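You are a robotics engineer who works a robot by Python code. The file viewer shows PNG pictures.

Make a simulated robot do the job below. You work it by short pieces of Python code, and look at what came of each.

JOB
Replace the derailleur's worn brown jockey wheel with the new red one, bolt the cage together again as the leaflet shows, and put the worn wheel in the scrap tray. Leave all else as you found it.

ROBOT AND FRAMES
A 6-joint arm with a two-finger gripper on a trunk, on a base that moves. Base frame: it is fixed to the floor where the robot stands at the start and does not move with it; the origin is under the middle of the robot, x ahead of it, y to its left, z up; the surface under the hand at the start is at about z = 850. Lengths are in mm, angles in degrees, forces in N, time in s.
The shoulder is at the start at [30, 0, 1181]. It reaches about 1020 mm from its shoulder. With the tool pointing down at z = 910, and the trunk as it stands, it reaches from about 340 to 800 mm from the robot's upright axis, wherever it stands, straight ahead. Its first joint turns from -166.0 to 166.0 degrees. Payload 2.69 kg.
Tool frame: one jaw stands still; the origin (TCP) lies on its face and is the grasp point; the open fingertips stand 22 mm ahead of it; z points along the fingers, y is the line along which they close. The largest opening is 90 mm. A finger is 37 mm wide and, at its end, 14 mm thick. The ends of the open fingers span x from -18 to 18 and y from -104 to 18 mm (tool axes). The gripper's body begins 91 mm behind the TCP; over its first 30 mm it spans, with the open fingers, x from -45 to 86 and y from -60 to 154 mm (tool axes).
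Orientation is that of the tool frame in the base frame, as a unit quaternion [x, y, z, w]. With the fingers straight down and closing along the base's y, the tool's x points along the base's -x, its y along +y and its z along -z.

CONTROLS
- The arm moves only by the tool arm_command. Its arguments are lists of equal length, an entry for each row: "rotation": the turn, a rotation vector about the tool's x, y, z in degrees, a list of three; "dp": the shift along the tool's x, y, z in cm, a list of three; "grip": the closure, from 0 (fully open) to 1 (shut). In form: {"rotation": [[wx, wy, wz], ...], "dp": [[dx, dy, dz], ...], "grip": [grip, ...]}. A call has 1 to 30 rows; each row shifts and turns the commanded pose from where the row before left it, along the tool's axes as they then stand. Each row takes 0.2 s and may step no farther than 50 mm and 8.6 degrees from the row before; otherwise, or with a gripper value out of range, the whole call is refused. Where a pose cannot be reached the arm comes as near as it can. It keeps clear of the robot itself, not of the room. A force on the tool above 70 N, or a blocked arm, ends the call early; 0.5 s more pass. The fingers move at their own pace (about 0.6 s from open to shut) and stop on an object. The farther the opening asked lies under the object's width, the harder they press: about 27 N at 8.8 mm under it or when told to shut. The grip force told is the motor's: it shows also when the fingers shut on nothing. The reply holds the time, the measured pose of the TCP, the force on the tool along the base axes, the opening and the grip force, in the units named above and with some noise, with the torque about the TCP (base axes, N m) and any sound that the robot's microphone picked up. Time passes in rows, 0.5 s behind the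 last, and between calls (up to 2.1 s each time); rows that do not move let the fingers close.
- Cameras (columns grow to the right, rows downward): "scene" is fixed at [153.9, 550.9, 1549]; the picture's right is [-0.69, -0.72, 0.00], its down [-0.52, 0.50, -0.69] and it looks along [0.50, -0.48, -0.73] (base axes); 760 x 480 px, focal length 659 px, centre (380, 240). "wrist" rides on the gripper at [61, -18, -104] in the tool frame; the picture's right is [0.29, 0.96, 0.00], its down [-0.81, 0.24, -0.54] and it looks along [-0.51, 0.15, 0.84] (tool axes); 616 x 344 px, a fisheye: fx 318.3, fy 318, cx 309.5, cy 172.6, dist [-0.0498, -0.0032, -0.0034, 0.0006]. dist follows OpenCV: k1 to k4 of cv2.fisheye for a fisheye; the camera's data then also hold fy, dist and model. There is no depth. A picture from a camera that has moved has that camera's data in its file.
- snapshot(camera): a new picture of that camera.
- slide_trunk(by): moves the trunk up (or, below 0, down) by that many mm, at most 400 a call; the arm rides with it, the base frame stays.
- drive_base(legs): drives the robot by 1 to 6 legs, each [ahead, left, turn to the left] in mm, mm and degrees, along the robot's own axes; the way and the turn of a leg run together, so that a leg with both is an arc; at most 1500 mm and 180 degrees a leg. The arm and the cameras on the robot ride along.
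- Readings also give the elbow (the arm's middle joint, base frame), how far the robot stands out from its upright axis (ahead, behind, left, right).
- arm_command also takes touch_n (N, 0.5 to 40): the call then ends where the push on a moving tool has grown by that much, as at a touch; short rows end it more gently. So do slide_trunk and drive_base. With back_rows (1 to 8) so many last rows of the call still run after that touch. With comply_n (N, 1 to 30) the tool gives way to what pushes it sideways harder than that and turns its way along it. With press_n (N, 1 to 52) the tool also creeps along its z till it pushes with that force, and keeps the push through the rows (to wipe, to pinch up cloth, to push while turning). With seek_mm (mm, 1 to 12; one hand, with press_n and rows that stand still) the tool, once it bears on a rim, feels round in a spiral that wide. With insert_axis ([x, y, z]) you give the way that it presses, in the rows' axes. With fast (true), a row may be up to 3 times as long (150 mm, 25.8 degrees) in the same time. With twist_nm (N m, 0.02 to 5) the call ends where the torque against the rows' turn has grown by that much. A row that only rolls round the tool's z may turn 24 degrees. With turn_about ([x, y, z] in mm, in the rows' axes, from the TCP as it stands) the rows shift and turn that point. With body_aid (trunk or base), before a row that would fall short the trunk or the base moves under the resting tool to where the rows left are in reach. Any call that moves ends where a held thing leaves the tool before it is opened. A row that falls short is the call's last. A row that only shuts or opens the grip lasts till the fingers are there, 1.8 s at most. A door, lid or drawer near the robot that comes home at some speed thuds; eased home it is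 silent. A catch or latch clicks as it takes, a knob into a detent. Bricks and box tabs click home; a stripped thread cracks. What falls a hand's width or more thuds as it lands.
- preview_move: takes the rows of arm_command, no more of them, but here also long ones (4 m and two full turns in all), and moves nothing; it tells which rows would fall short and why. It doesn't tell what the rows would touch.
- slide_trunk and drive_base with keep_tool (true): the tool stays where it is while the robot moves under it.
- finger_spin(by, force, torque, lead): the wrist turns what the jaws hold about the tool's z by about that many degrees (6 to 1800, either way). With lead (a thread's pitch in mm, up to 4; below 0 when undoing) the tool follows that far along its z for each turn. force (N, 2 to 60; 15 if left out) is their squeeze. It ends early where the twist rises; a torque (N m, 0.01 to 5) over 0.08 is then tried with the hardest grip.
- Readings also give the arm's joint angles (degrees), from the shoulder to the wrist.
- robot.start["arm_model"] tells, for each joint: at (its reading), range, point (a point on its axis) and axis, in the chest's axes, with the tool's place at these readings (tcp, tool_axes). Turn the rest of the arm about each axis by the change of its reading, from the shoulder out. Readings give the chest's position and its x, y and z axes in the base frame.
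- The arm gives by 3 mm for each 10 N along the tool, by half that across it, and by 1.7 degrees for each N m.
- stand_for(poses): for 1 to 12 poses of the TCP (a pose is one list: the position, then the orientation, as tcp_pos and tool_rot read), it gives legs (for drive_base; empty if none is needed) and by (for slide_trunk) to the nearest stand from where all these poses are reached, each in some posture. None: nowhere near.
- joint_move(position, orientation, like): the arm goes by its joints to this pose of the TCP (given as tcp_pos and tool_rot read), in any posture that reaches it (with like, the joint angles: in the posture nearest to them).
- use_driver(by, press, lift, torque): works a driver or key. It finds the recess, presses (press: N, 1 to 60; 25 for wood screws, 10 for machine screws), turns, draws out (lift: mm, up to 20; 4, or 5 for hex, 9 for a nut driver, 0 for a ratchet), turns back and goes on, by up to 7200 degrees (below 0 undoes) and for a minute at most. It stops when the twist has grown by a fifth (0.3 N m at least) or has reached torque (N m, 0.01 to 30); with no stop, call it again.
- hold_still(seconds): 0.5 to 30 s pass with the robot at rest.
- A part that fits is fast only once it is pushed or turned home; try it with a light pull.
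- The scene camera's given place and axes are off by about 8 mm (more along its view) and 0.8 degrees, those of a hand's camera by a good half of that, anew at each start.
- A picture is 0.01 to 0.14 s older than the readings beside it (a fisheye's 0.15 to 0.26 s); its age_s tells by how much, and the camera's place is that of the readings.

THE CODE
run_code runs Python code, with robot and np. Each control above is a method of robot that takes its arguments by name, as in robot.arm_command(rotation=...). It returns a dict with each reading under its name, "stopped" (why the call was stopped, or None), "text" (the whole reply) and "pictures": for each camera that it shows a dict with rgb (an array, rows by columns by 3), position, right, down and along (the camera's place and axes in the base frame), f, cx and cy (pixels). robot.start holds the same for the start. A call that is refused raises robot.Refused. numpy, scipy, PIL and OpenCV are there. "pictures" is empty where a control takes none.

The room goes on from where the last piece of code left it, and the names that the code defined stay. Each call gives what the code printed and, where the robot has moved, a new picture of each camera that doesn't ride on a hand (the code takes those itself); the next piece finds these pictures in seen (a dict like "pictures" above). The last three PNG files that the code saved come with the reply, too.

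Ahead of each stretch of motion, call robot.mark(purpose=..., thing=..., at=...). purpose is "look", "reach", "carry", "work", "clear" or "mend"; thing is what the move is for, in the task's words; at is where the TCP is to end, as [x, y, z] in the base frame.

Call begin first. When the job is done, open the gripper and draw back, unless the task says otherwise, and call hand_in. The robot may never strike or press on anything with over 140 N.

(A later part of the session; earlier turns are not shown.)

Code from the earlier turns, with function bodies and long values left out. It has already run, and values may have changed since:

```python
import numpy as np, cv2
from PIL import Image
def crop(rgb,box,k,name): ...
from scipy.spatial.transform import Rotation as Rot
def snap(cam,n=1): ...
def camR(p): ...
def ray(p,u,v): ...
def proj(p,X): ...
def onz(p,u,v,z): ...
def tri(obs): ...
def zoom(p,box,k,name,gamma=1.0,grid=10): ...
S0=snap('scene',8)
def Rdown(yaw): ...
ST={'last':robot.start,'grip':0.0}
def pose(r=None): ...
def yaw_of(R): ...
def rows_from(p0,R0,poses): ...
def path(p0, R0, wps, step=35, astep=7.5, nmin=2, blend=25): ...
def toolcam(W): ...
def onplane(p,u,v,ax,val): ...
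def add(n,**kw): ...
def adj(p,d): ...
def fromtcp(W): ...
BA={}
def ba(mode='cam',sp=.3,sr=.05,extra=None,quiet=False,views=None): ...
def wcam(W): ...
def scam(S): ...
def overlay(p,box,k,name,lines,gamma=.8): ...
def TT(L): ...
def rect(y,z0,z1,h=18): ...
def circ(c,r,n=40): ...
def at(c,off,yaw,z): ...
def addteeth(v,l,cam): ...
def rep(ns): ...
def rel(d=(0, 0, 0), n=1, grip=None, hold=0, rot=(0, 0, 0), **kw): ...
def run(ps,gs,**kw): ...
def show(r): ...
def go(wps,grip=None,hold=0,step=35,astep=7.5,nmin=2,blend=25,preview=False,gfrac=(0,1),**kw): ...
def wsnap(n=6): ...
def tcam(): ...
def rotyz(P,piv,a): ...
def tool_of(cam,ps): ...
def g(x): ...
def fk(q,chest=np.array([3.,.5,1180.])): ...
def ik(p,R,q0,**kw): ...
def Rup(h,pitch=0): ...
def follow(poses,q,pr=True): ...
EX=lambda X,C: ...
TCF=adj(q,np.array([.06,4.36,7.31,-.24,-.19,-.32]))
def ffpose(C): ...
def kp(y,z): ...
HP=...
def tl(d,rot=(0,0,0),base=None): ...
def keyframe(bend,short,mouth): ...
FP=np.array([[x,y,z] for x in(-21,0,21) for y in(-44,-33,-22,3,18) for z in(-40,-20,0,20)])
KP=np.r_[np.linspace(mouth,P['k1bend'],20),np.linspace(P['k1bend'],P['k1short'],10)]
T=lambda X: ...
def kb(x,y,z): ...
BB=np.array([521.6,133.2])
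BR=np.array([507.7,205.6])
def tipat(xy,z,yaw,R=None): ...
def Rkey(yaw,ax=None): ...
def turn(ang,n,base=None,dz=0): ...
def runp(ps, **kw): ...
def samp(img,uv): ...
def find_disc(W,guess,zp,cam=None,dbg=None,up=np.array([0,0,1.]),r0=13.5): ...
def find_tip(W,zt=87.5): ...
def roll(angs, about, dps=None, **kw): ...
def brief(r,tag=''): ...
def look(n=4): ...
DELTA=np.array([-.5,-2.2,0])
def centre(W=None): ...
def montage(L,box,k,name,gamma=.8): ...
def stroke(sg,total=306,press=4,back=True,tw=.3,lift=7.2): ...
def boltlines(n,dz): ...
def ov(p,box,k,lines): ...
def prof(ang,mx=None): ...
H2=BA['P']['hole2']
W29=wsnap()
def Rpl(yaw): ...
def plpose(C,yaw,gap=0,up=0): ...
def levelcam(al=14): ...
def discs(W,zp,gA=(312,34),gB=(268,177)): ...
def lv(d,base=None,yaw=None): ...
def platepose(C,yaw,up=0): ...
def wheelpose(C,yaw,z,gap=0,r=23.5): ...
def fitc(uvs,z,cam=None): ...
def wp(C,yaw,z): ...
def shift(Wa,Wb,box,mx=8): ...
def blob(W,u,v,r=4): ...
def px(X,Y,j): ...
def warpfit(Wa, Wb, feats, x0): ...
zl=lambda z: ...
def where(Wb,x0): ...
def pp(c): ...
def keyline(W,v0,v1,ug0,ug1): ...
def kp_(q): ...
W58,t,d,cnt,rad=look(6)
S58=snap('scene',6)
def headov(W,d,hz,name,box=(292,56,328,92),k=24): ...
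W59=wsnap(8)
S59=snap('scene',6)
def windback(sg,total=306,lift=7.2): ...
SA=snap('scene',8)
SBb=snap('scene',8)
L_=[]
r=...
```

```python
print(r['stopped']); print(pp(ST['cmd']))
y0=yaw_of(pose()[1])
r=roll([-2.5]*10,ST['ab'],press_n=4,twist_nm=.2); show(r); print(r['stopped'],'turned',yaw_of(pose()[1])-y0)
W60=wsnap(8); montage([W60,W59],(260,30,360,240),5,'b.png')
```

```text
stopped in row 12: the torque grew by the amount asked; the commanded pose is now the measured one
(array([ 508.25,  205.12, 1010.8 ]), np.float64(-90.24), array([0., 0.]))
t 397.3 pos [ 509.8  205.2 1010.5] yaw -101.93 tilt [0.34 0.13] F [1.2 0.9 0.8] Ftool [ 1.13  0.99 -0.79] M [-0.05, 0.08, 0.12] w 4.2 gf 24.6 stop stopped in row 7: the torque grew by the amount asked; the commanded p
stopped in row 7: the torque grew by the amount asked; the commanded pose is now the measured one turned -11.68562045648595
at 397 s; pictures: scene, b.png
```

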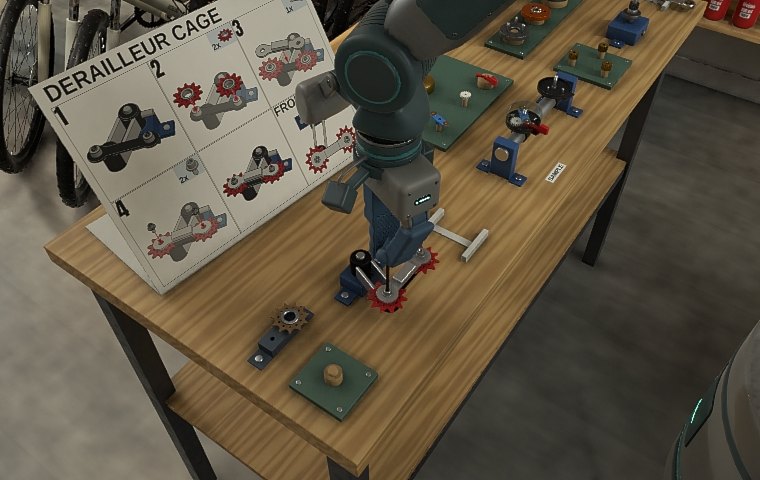

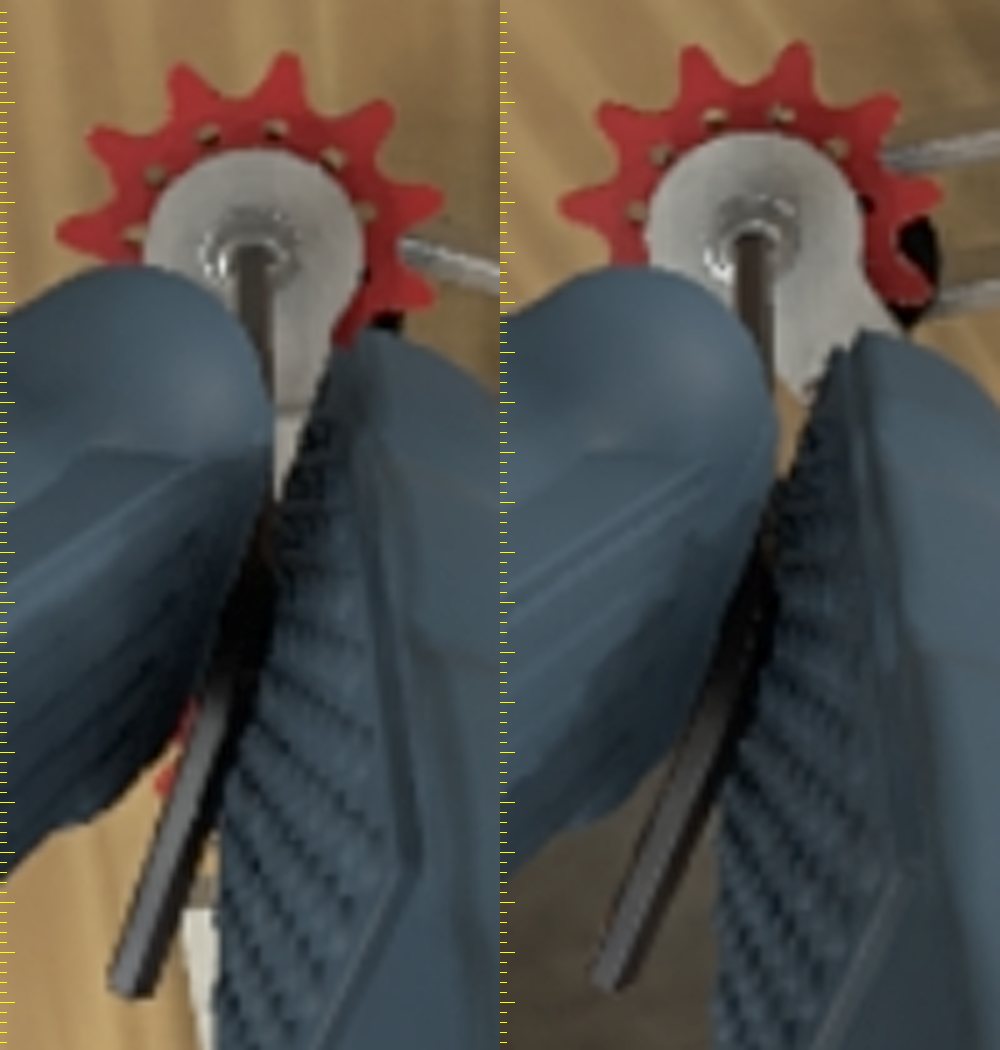

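```python
def rollw(angs,dws,about,**kw):
    R=ST['cmd'][1]; dps=[]
    for a,dw in zip(angs,dws):
        dps.append(list(R.inv().apply(np.array(dw,float))) if np.any(dw) else [0,0,0]); R=R*Rot.from_euler('z',-a,degrees=True)
    return roll(angs,about,dps,**kw)
p0,R0=ST['cmd']; ab=ST['ab']; tip0=p0+R0.apply(ab); print(tip0)
D=np.r_[BB-BR,0]; w_=np.array([.08,.2,.24,.24,.17,.07])
tot=175-yaw_of(R0); rest=tot-4-6*8
pf=prof(rest)
angs=[4,0,0]+[8]*6+pf+[0,0]
dws=[[0,0,0],[0,0,4],[0,0,8]]+[list(D*x+[0,0,zz]) for x,zz in zip(w_,[2,0,0,0,0,-2])]+[[0,0,0]]*len(pf)+[[0,0,-1.5],[0,0,0]]
robot.mark(purpose='carry',thing='hex key to the second cage bolt',at=(p0+D+[0,0,10]).tolist())
r=rollw(angs,dws,ab); show(r)
W61,t,d,cnt,rad=look(10); print(t,d,cnt,rad,find_tip(W61))
S61=snap('scene',8)
headov(W61,d,9.8,'b.png'); montage([S61,S0],(365,235,440,315),11,'a.png')
```

```text
[505.81 206.57 923.  ]
t 402.2 pos [ 519.4  130.5 1021.2] yaw 175.07 tilt [1.04 0.18] F [-0.4 -0.4  0.2] Ftool [-0.36  0.43 -0.21] M [0.01, 0.01, 0.03] w 4.2 gf 24.0 stop 
[ 1.29 -0.16 87.5 ] [  1.57   0.61 103.  ] 53 13.606872957233367 (array([ 1.29, -0.16, 87.5 ]), (np.float64(309.1), np.float64(78.5)))
at 402 s; pictures: scene, b.png, a.png
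```

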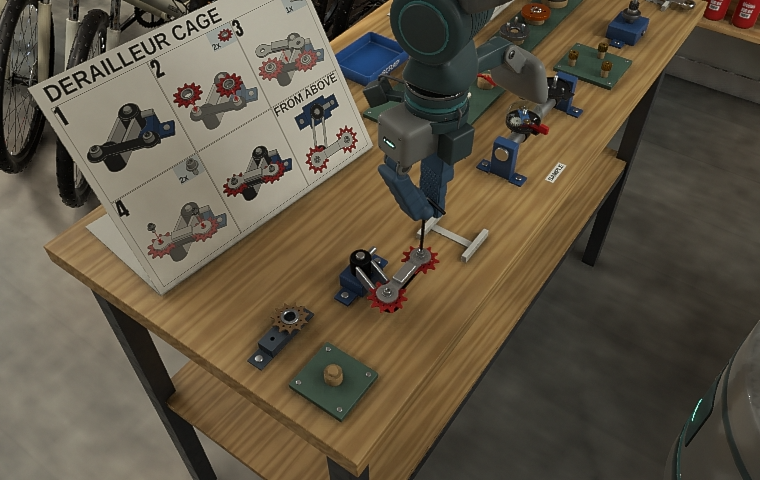

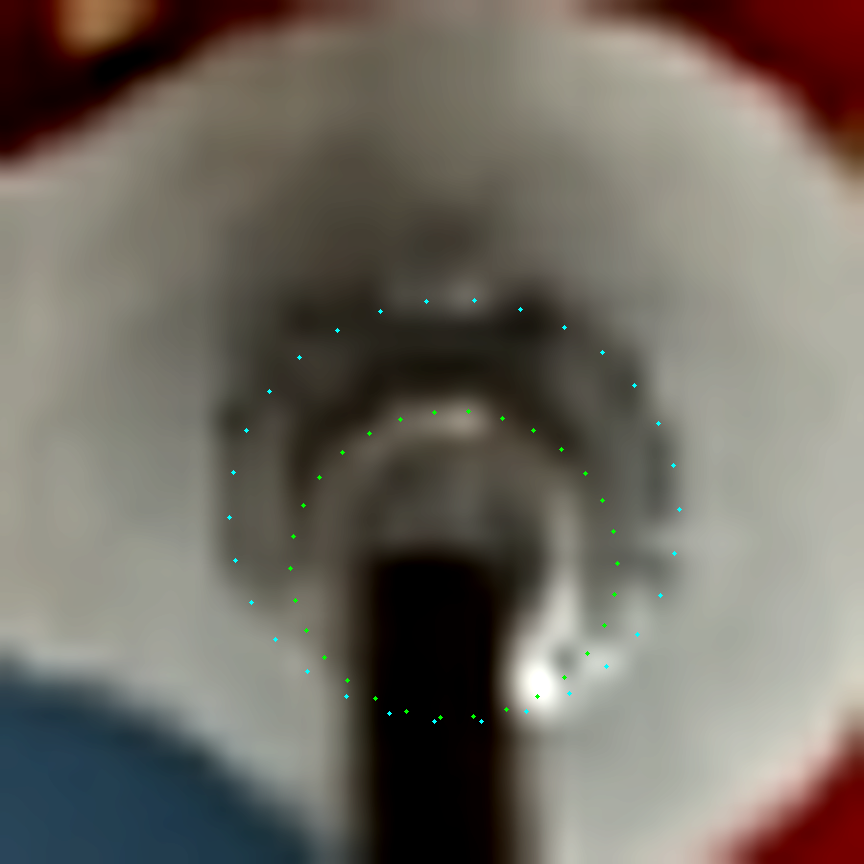

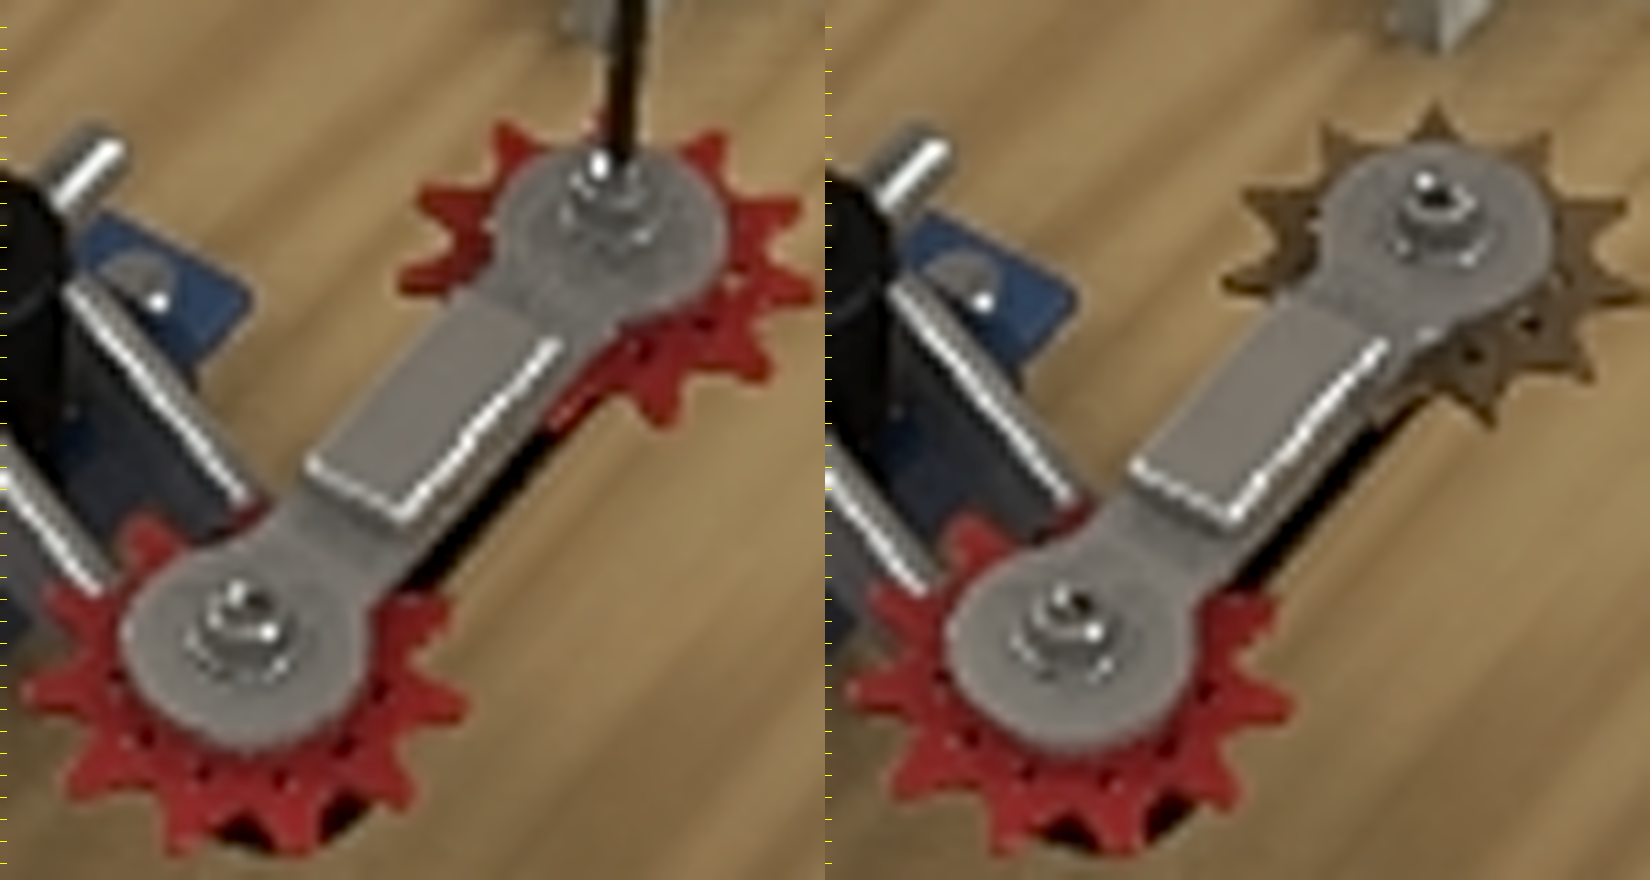

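```python
ST['ab']=t+DELTA
robot.mark(purpose='work',thing='second cage bolt (screw in with the hex key)',at=(ST['cmd'][0]-[0,0,11]).tolist())
L_=[S61]
r=stroke(-1,back=False,tw=.2); L_.append(snap('scene',8))
if not r['stopped']:
    r=windback(-1,lift=6.3); r=stroke(-1,back=False,tw=.2); L_.append(snap('scene',8))
show(r)
montage(L_+[S0],(408,239,434,267),17,'a.png')
```

```text
tip [ 1.3  -0.15] off [0.62 0.56] z 1021.2 > 1016.9 > 1014.3 | t 407 z 1014.3 yaw -131 tilt [0.7 0.3] F [-0.5, 0.8, 0.5] Mz 0.0 w 4.2  []
tip [ 1.34 -0.23] off [ 0.34 -0.6 ] z 1020.0 > 1015.5 > 1013.7 | t 416 z 1013.7 yaw -131 tilt [0.7 0.2] F [-1.0, 0.7, 4.1] Mz 0.0 w 4.2  []
t 416.4 pos [ 522.6  132.2 1013.7] yaw -131.48 tilt [0.67 0.18] F [-1.   0.7  4.1] Ftool [-0.1  -1.19 -4.11] M [-0.01, 0.08, 0.0] w 4.2 gf 24.7 stop
at 416 s; pictures: scene, a.png
```

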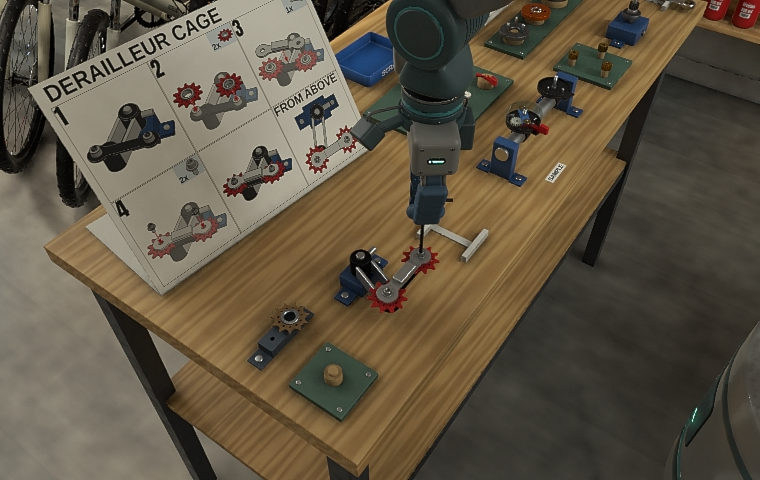

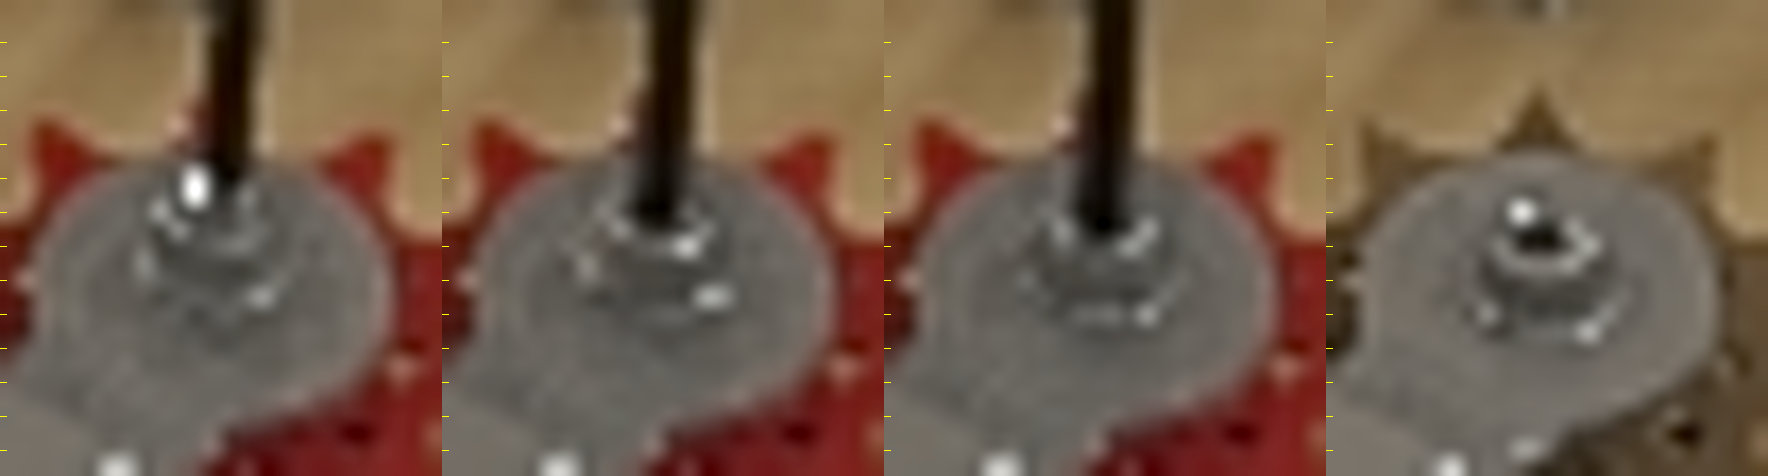

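```python
L_=[]
for i in range(3):
    r=windback(-1,lift=6.2)
    r=stroke(-1,back=False,tw=.2); L_.append(snap('scene',8))
    if r['stopped']: break
show(r)
montage(L_+[S0],(408,239,434,267),17,'a.png')
```

```text
tip [ 0.83 -0.34] off [0.44 0.35] z 1017.3 > 1014.4 > 1012.5 | t 425 z 1012.5 yaw -131 tilt [0.6 0.3] F [-0.5, -0.1, 3.4] Mz 0.0 w 4.2  []
tip [ 0.2  -0.42] off [0.67 0.12] z 1018.1 > 1014.1 > 1012.5 | t 435 z 1012.5 yaw -131 tilt [0.7 0.2] F [-0.6, -0.1, 2.9] Mz 0.0 w 4.2  []
tip [-0.41 -0.18] off [0.13 0.6 ] z 1016.9 > 1012.0 > 1011.2 | t 444 z 1011.2 yaw -131 tilt [0.6 0.8] F [0.7, 1.8, 3.1] Mz -0.02 w 4.2  []
t 443.6 pos [ 524.2  132.3 1011.2] yaw -131.23 tilt [0.65 0.8 ] F [0.7 1.8 3.1] Ftool [ 1.87 -0.66 -3.07] M [0.13, -0.06, -0.02] w 4.2 gf 24.8 stop
at 444 s; pictures: scene, a.png
```

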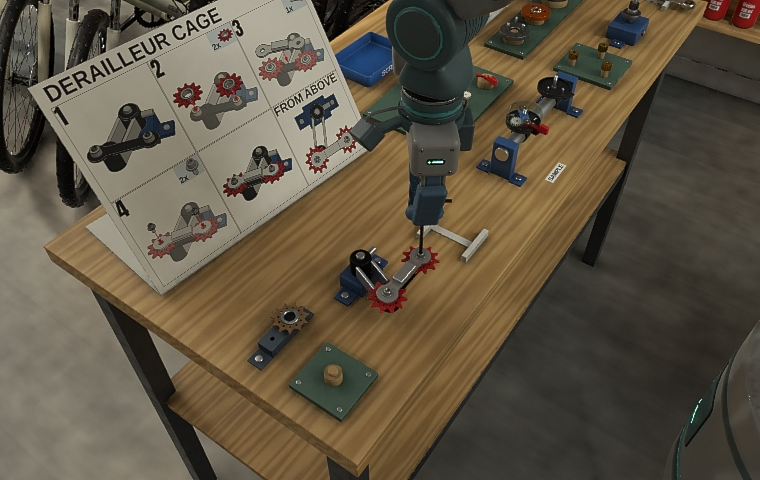

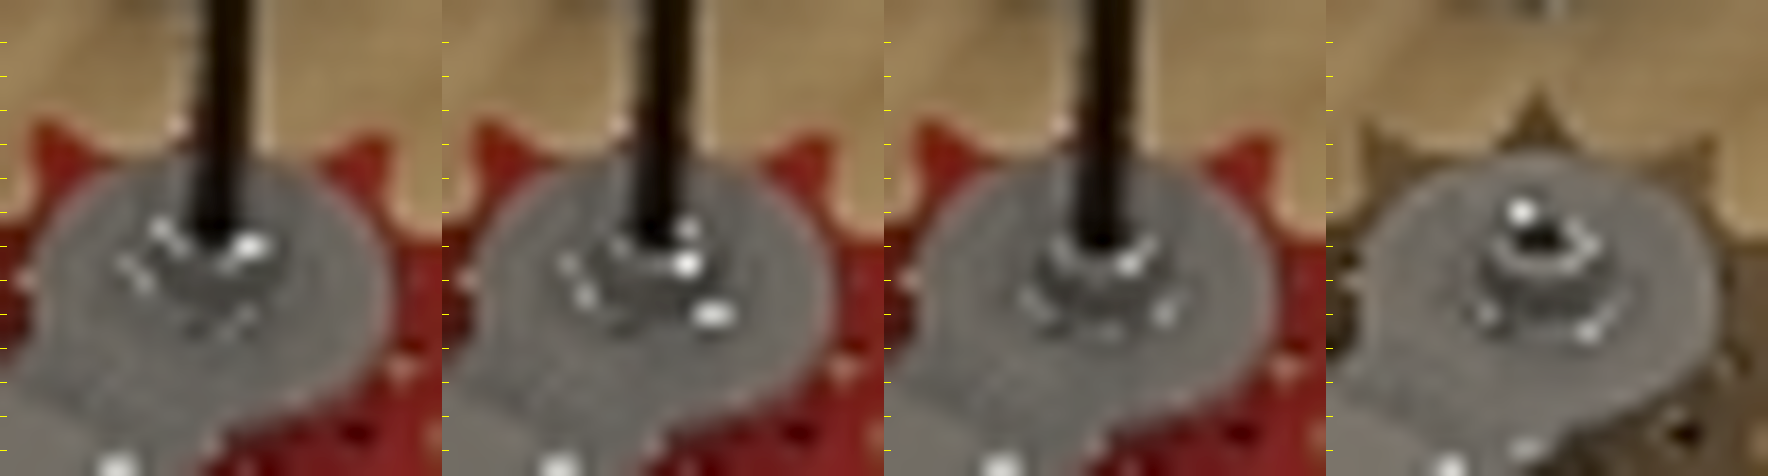

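```python
r=windback(-1,lift=6.2)
r=stroke(-1,back=False,tw=.2); L_.append(snap('scene',8))
show(r); print(pp(ST['cmd']))
W62=wsnap(8); montage([W62,W60],(260,30,360,240),5,'b.png')
montage(L_[-2:]+[S0],(408,239,434,267),17,'a.png')
```

```text
tip [-0.2  -0.61] off [ 0.61 -0.22] z 1016.0 > 1011.8 > 1011.1 | t 450 z 1011.1 yaw 119 tilt [ 0.6 -0.1] F [-1.5, -0.2, -0.4] Mz 0.0 w 4.2 stopped in row 4: the torque grew by the amount asked; the c []
t 450.2 pos [ 521.5  131.5 1011.1] yaw 119.43 tilt [ 0.61 -0.09] F [-1.5 -0.2 -0.4] Ftool [-0.57  1.41  0.38] M [0.03, 0.11, 0.0] w 4.2 gf 24.1 stop stopped in row 4: the torque grew by the amount asked; the commanded p
(array([ 518.23,  131.68, 1011.1 ]), np.float64(119.43), array([0., 0.]))
at 450 s; pictures: scene, b.png, a.png
```

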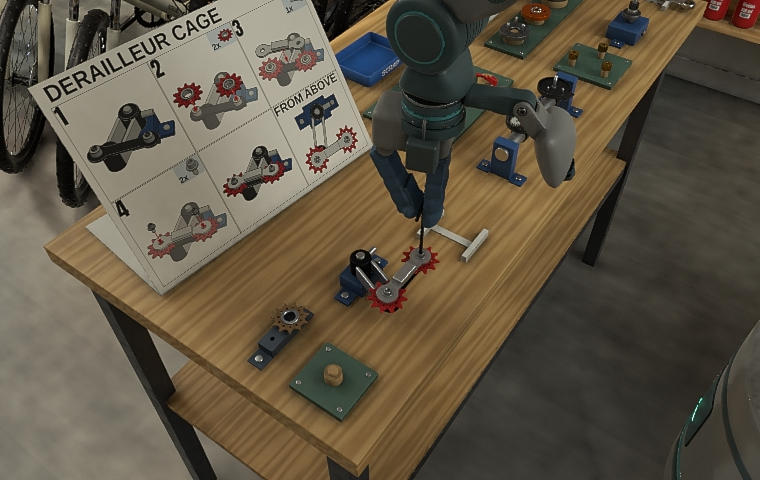

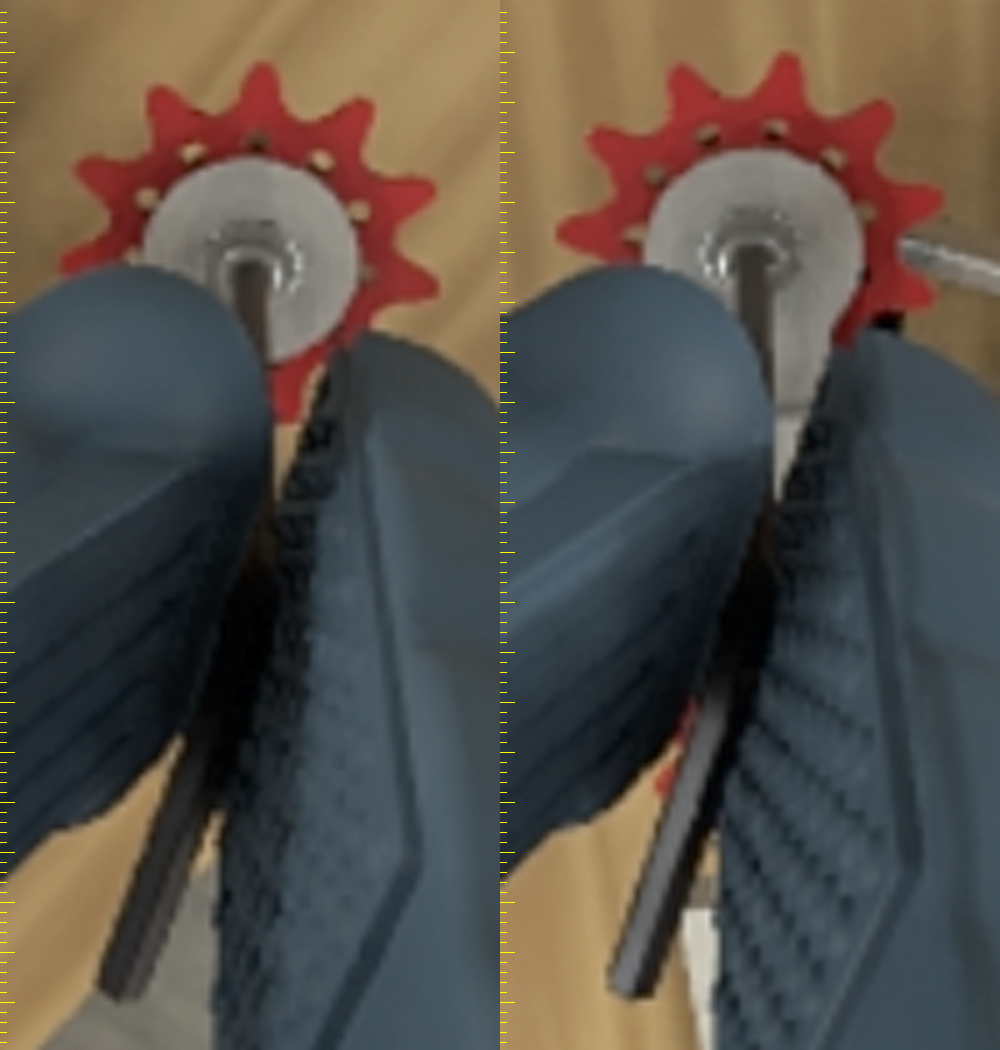

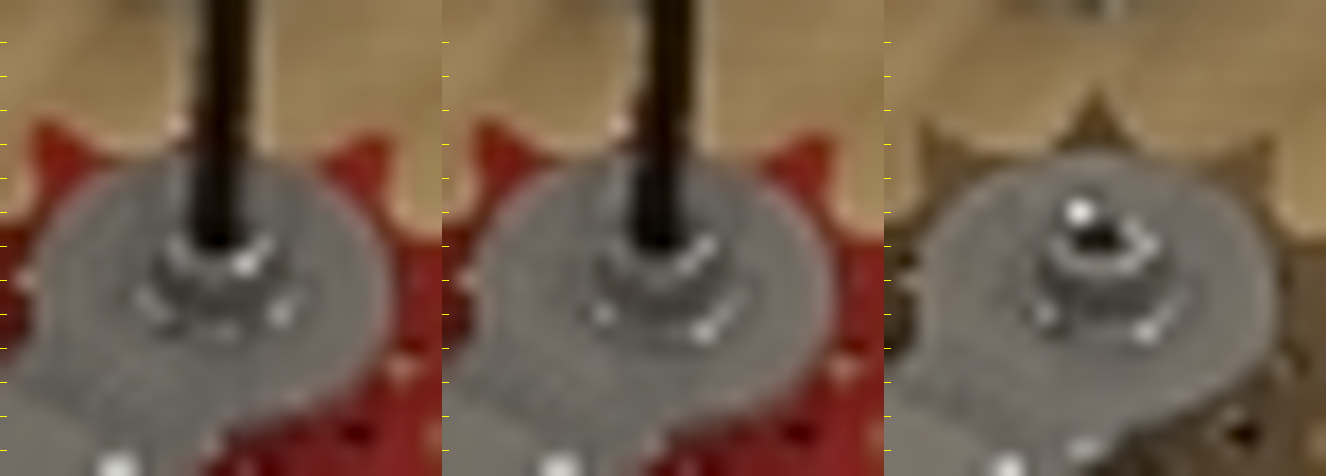

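```python
y0=yaw_of(pose()[1])
r=roll([-2.5]*10,ST['ab'],press_n=4,twist_nm=.2); show(r); print(r['stopped'],'turned',yaw_of(pose()[1])-y0)
W63=wsnap(8); S63=snap('scene',8); montage([W63,W62],(260,30,360,240),5,'b.png')
montage([S63,L_[-1],S0],(408,239,434,267),17,'a.png')
```

```text
t 452.0 pos [ 520.2  133.3 1010.1] yaw 105.78 tilt [ 0.94 -0.28] F [0.2 1.1 1.4] Ftool [-0.99 -0.51 -1.4 ] M [-0.09, 0.08, 0.14] w 4.6 gf 24.6 stop stopped in row 7: the torque grew by the amount asked; the commanded p
stopped in row 7: the torque grew by the amount asked; the commanded pose is now the measured one turned -13.648545156604797
at 452 s; pictures: scene, b.png, a.png
```

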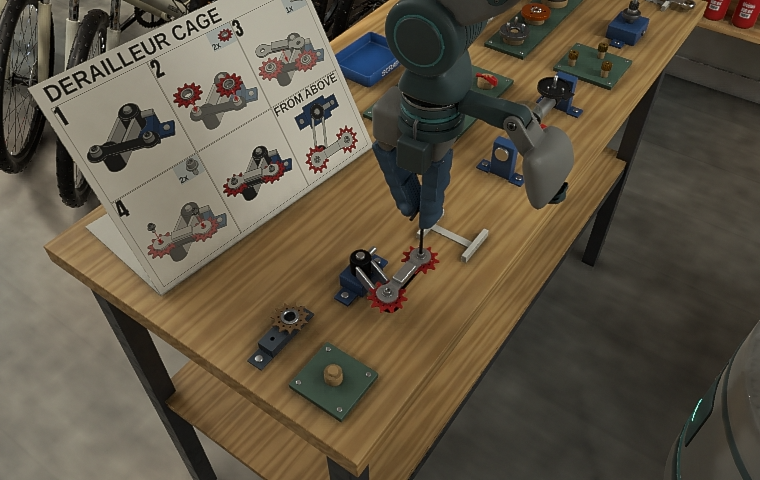

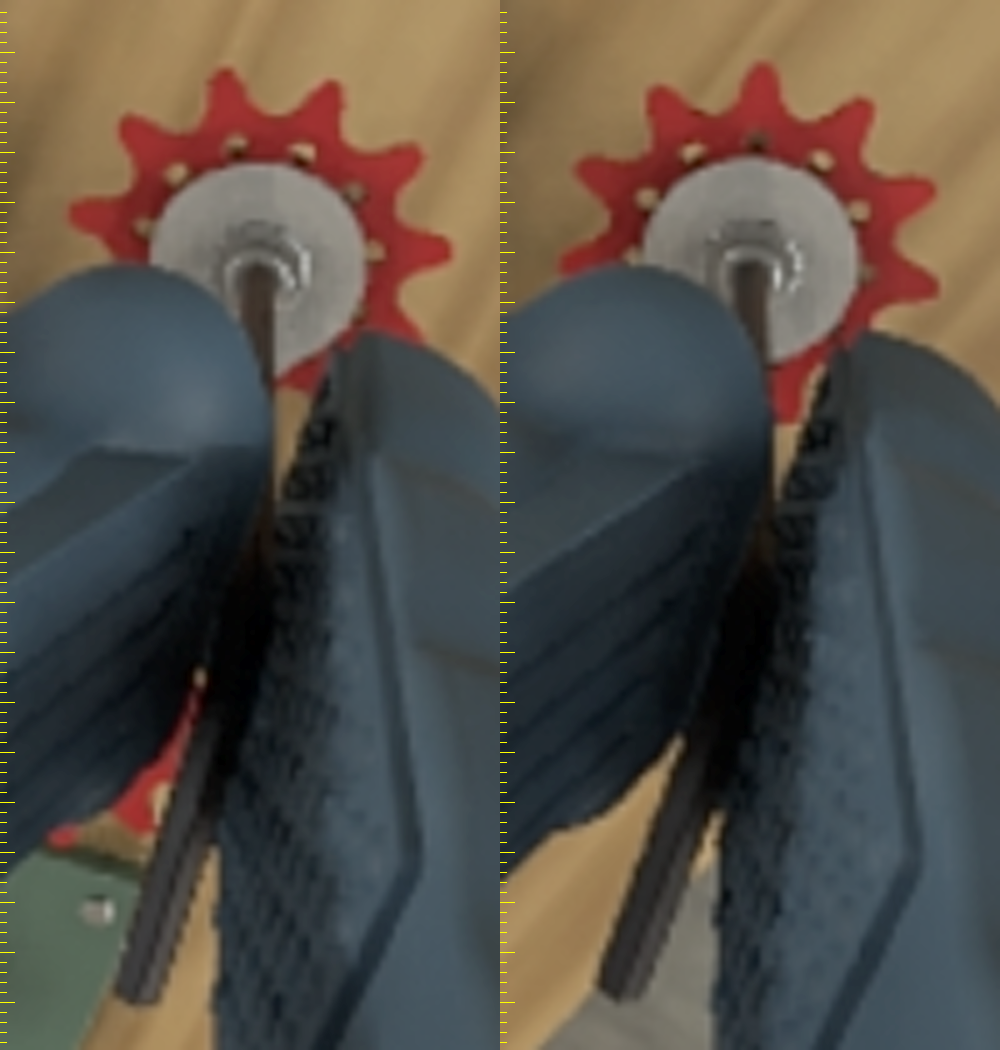

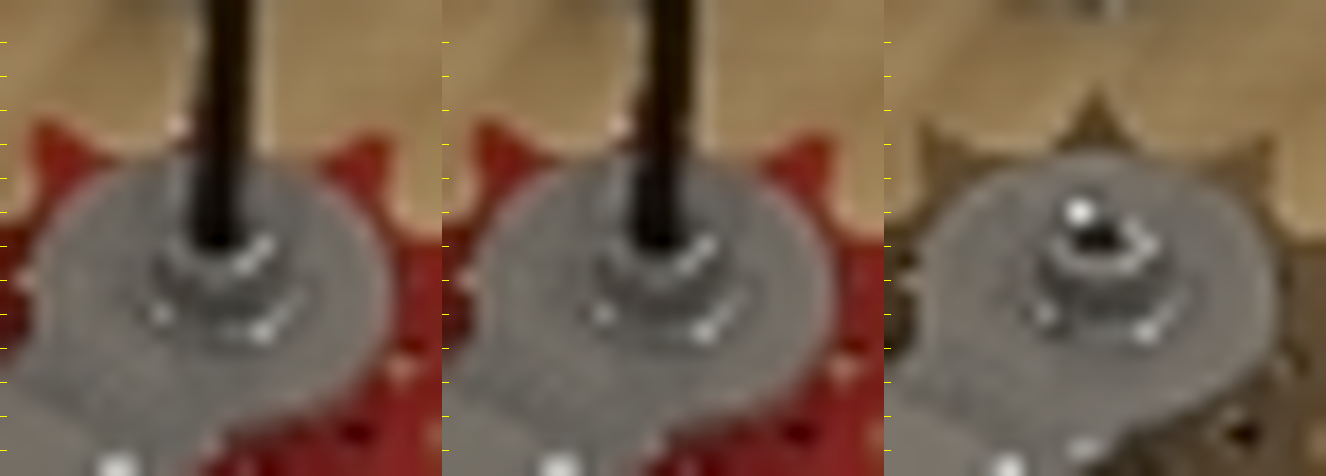

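```python
ab=ST['ab']; p0,R0=ST['cmd']
TK=np.array([-.3,-.4,87.5]); BK=np.array([3.8,.5,-4.5])
zk=(TK-BK)/np.linalg.norm(TK-BK); xk=np.array([1.,0,0]); xk-=zk*(xk@zk); xk/=np.linalg.norm(xk); Rkh=Rot.from_matrix(np.c_[xk,np.cross(zk,xk),zk])
def keyat(tipw,Rkw):
    R=Rkw*Rkh.inv(); return (np.array(tipw,float)-R.apply(TK+DELTA),R)
tipw29=W29['cmd'][0]+W29['cmd'][1].apply(np.array([5,.3,87.5])+DELTA); print(tipw29,H2)
R1=R0*Rot.from_euler('z',-6,degrees=True); t0=p0+R0.apply(ab); a0=(t0-R1.apply(ab),R1); a1=(a0[0]+[0,0,5],R1)
tg=keyat([H2[0]+1.0,H2[1]+1.5,874.5],Rdown(72))
wps=[(a0[0]+[0,0,22],R1),keyat([560,250,945],Rdown(88)),keyat([H2[0]+1,H2[1]+1.5,915],Rdown(72)),tg]
ps=[a0,a1]+path(a1[0],a1[1],wps,step=28,astep=7,blend=22); ps+=[ps[-1]]*2
robot.mark(purpose='carry',thing='hex key (stand it in the holder to regrip it)',at=(tg[0]-[0,0,21]).tolist())
r=run(ps,1)
W64=wsnap(10); S64=snap('scene',8)
montage([W64,W29],(260,40,350,240),6,'b.png'); montage([S64,S0],(365,235,440,315),11,'a.png')
```

```text
[588.73 332.43 875.11] [586.97 330.03 865.61]
t 455.6 pos [589.4 336.8 961.6] yaw 72.35 tilt [-0.37 -2.4 ] F [-0.44  0.17 -0.13] Ftool [-0.03  0.47  0.13] M [0.01, 0.03, 0.01] w 3.8 gf 24.7 stop 
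   cmd [587.26 335.01 961.97] yaw 71.98
at 456 s; pictures: scene, b.png, a.png
```

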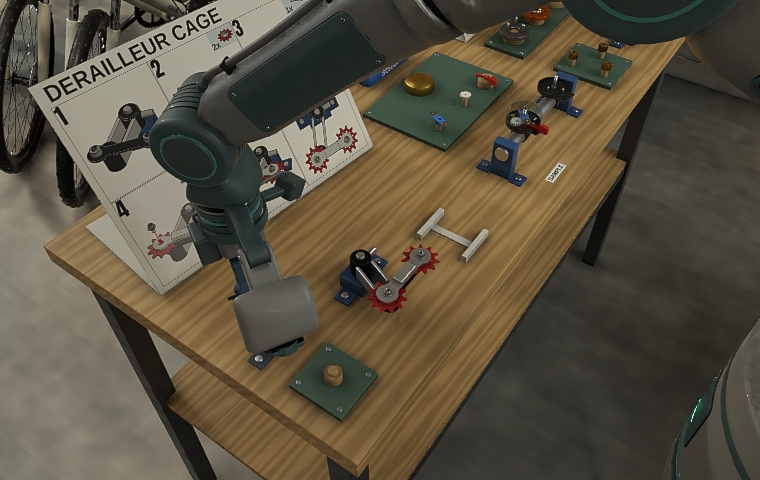

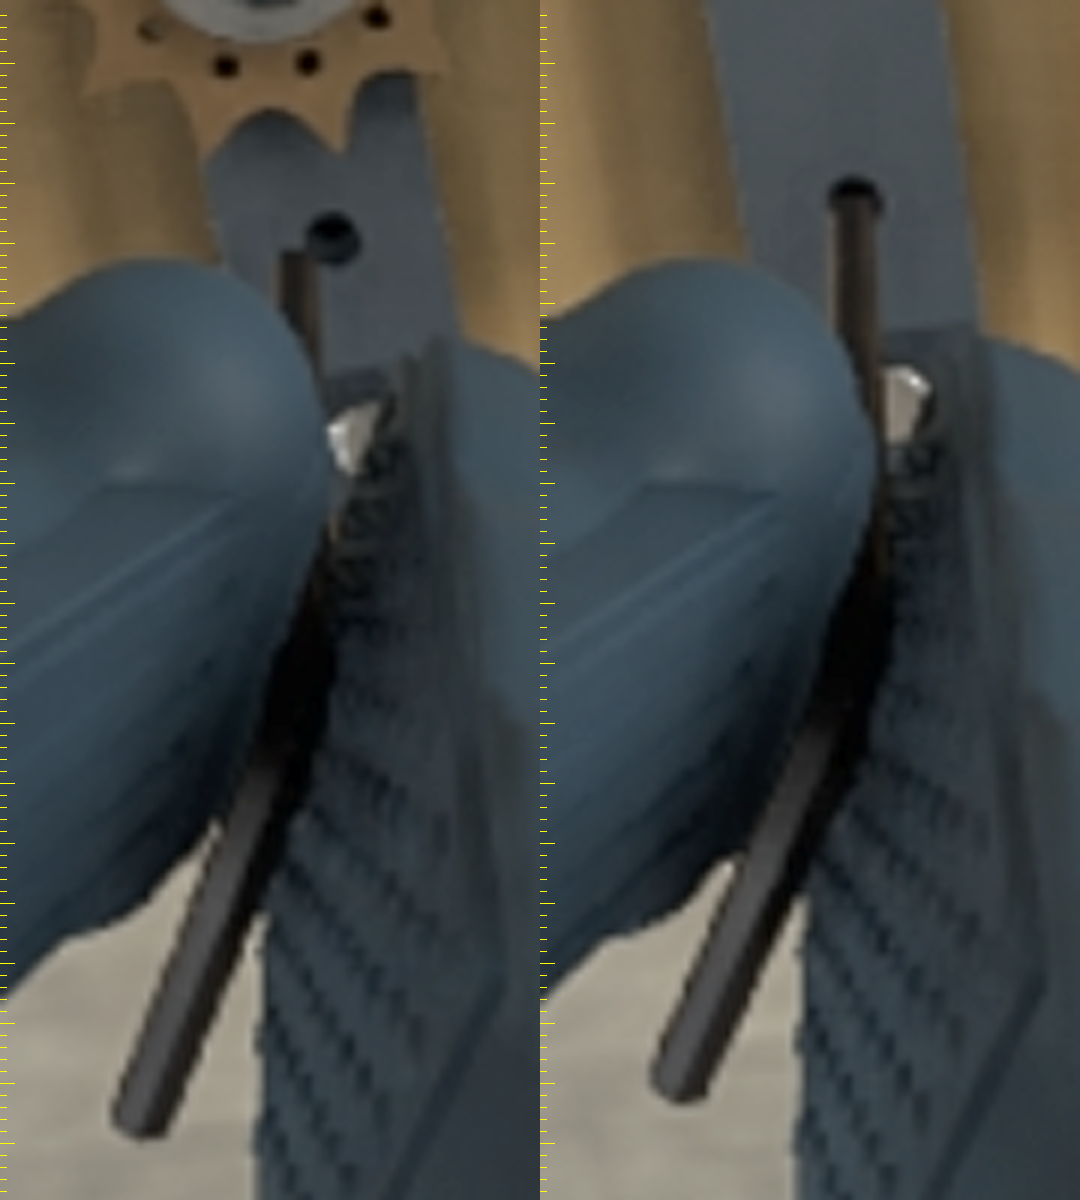

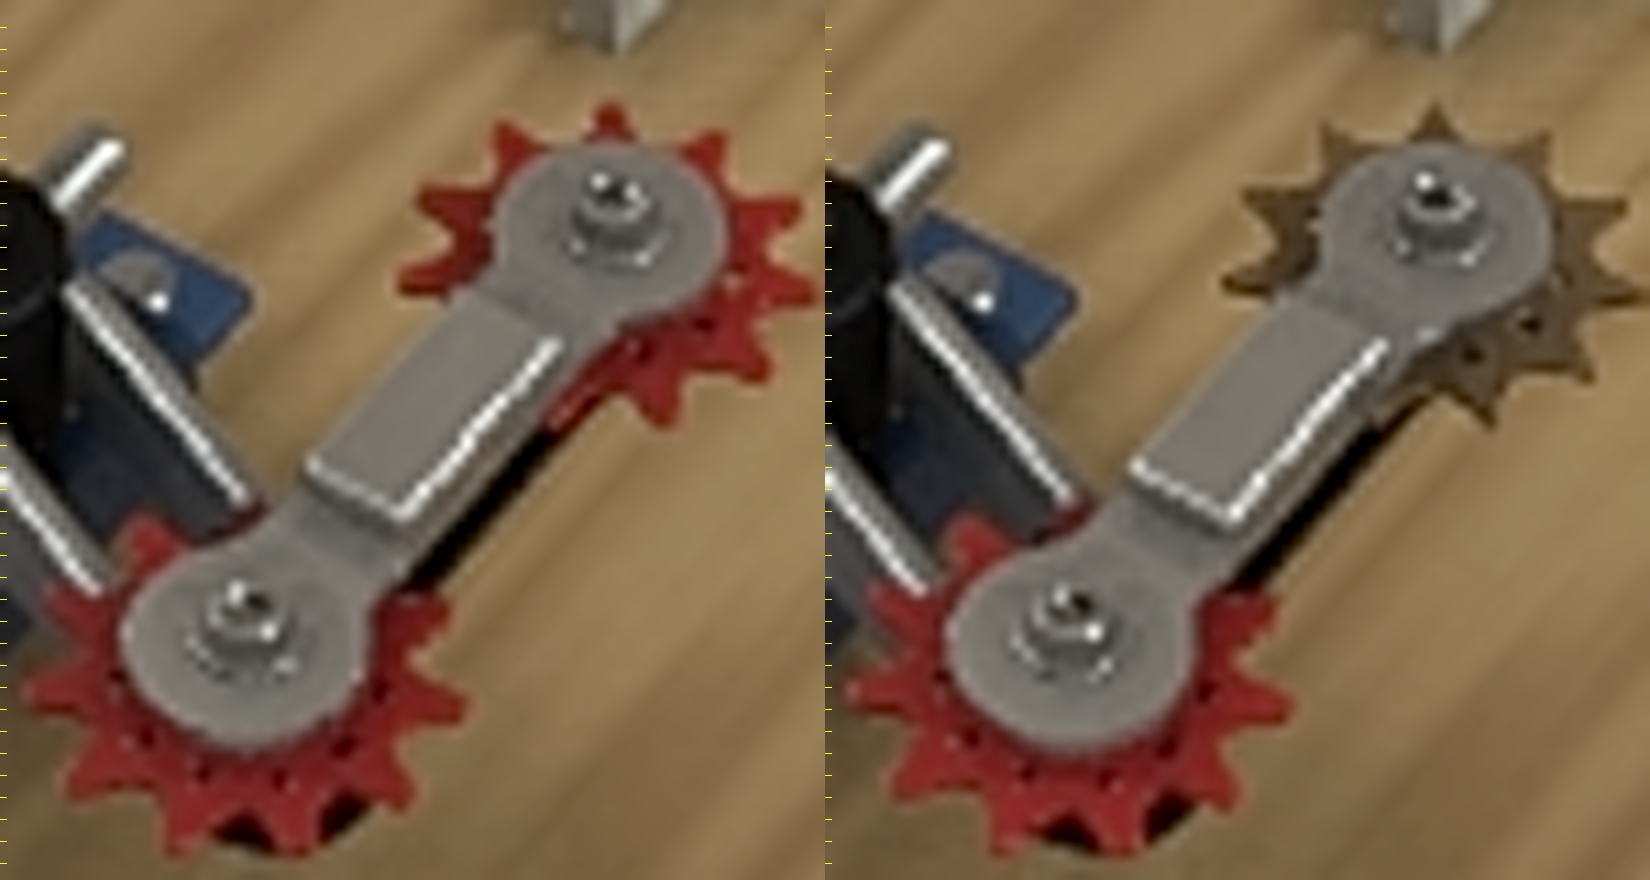

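```python
tk=onplane(TCF,309.2,81.4+3.1,2,87.5); hk=onplane(TCF,315.1,79.3,2,96.2); print(tk,hk,find_tip(W64))
print('short tip',onplane(TCF,283.0,226.5,2,-6),onplane(TCF,297.5,187,2,-5.3))
print(np.shape(HP),np.shape(FP),np.shape(KP)); print(np.round(HP,0)); print(np.round(KP,0))
cS_=BA['C']['S']
print([onz(cS_,u,v,851.5).round(0) for u,v in ((359,474),(44,247),(705,2))])
for n in ['W8','W9','W10','W11','W12','W13','W14']:
    w_=globals()[n]; print(n,pp(w_['cmd']) if 'cmd' in w_ else None,pp(w_['pose']) if 'pose' in w_ else None,w_['position'].round(0))
ims=[globals()[n]['rgb'] for n in ['W8','W9','W10','W11','W12','W13']]
Image.fromarray(np.concatenate([np.concatenate(ims[:3],1),np.concatenate(ims[3:],1)],0)).save('a.png')
```

```text
[-0.49  0.46 87.5 ] [ 1.48  3.74 96.2 ] (array([ 4.3 ,  0.84, 87.5 ]), (np.float64(312.1), np.float64(74.5)))
short tip [-31.81  -0.6   -6.  ] [-11.82  -0.17  -5.3 ]
(22, 3) (60, 3) (30, 3)
[[ -45  -60  -91]
 [ -45  -60 -130]
 [ -45   40  -91]
 [ -45   40 -130]
 [  86  -60  -91]
 [  86  -60 -130]
 [  86   40  -91]
 [  86   40 -130]
 [ -35  100  -91]
 [ -35  100 -160]
 [ -35  154  -91]
 [ -35  154 -160]
 [  35  100  -91]
 [  35  100 -160]
 [  35  154  -91]
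 [  35  154 -160]
 [ -18  -20   22]
 [ -18   18   22]
 [  18  -20   22]
 [  18   18   22]
 [ -58    0    7]
 [  34  -30   -8]]
[[586. 332. 866.]
 [586. 333. 870.]
 [585. 333. 874.]
 [585. 334. 878.]
 [585. 334. 883.]
 [584. 335. 887.]
 [584. 336. 891.]
 [583. 336. 895.]
 [583. 337. 899.]
 [583. 337. 903.]
 [582. 338. 908.]
 [582. 338. 912.]
 [582. 339. 916.]
 [581. 340. 920.]
 [581. 340. 924.]
 [580. 341. 929.]
 [580. 341. 933.]
 [580. 342. 937.]
 [579. 342. 941.]
 [579. 343. 945.]
 [579. 343. 945.]
 [580. 347. 945.]
 [581. 350. 945.]
 [582. 354. 944.]
 [583. 357. 944.]
 [584. 361. 944.]
 [585. 364. 943.]
 [586. 368. 943.]
 [587. 371. 943.]
 [588. 375. 942.]]
[array([388., 366., 852.]), array([951., 464., 852.]), array([ 631., -871.,  852.])]
W8 (array([559.99,  13.96, 870.92]), np.float64(-169.3), array([  2.57, -13.62])) (array([559.5,  12.1, 871.3]), np.float64(-169.44), array([  2.28, -13.62])) [612.  66. 968.]
W9 (array([559.71,  15.44, 871.02]), np.float64(-169.3), array([  2.57, -13.62])) (array([560.2,  14.2, 871. ]), np.float64(-169.44), array([  2.29, -13.73])) [614.  68. 968.]
W10 (array([559.71,  15.44, 966.02]), np.float64(-169.3), array([  2.57, -13.62])) (array([561.2,  14.3, 966.9]), np.float64(-169.44), array([  2.28, -13.62])) [ 613.   66. 1063.]
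W11 (array([582.02, 336.02, 939.5 ]), np.float64(135.0), array([ 40.51, -40.51])) (array([583.7, 335.9, 939.9]), np.float64(135.03), array([ 40.53, -40.49])) [ 523.  423. 1001.]
W12 (array([580.57, 334.71, 926.  ]), np.float64(135.0), array([ 40.51, -40.51])) (array([581.5, 334.4, 927.2]), np.float64(135.03), array([ 40.53, -40.49])) [520. 421. 988.]
W13 (array([580.51, 334.76, 911.43]), np.float64(135.0), array([ 40.51, -40.51])) (array([583. , 334.8, 911.4]), np.float64(135.1), array([ 40.59, -40.44])) [522. 420. 974.]
W14 (array([550.81, 361.63, 919.43]), np.float64(135.0), array([ 40.51, -40.51])) (array([552.4, 363. , 919.4]), np.float64(135.1), array([ 40.59, -40.44])) [492. 448. 981.]
at 456 s; pictures: a.png
```

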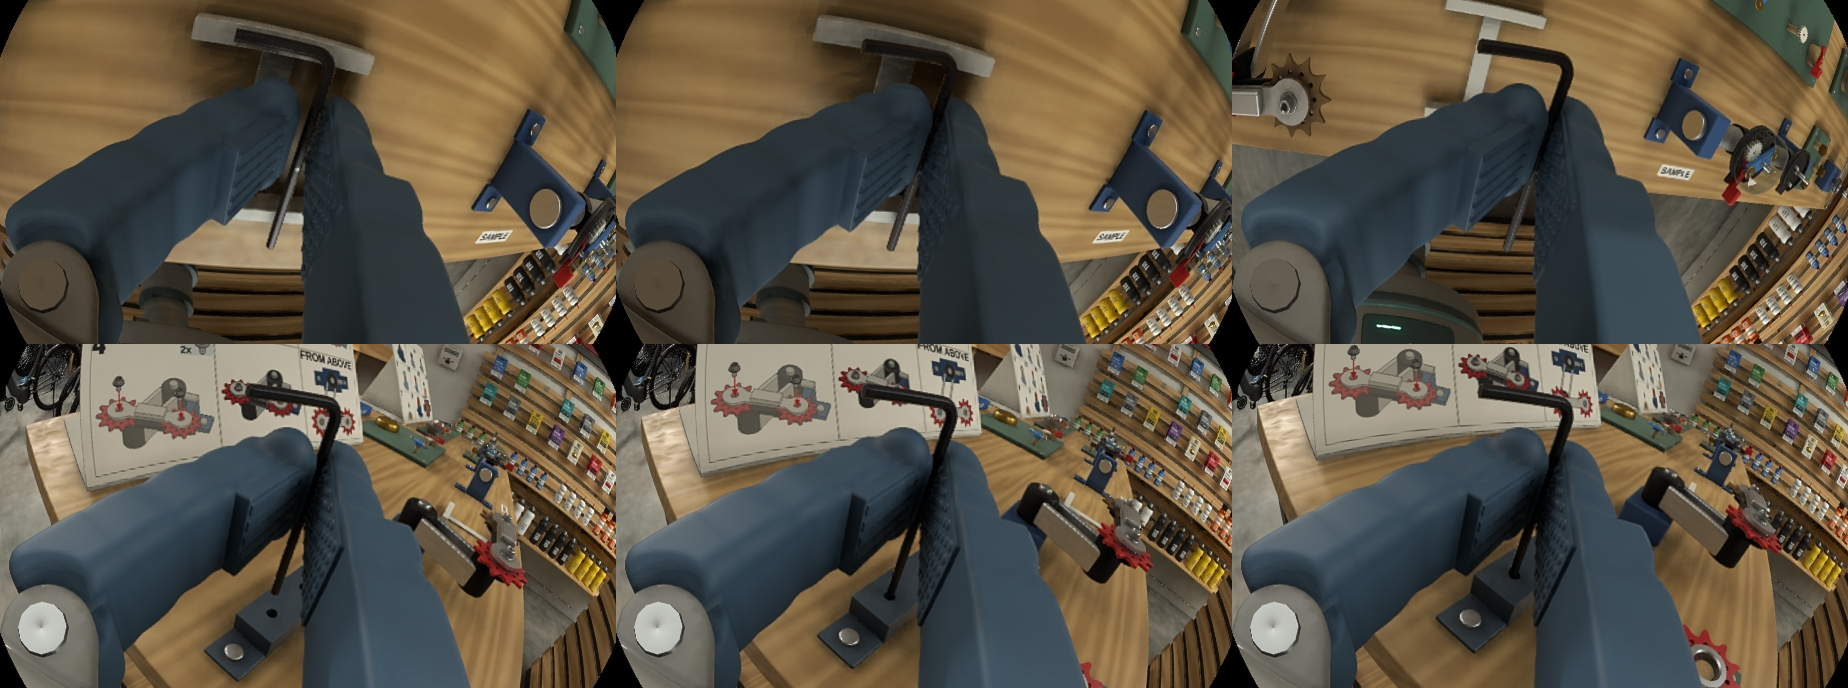

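```python
r=go([tl(np.array([2.0,2.6,0])+zk*5.5)],step=3,nmin=3,hold=2)
W65=wsnap(10); zoom(W65,(290,60,335,105),20,'b.png',.6)
```

```text
t 456.8 pos [587.9 334.3 957.2] yaw 72.35 tilt [-0.37 -2.4 ] F [-0.14 -0.16 -0.19] Ftool [0.19 0.09 0.2 ] M [0.0, -0.01, -0.01] w 3.8 gf 24.8 stop 
   cmd [584.18 333.92 956.58] yaw 71.98
at 457 s; pictures: scene, b.png
```

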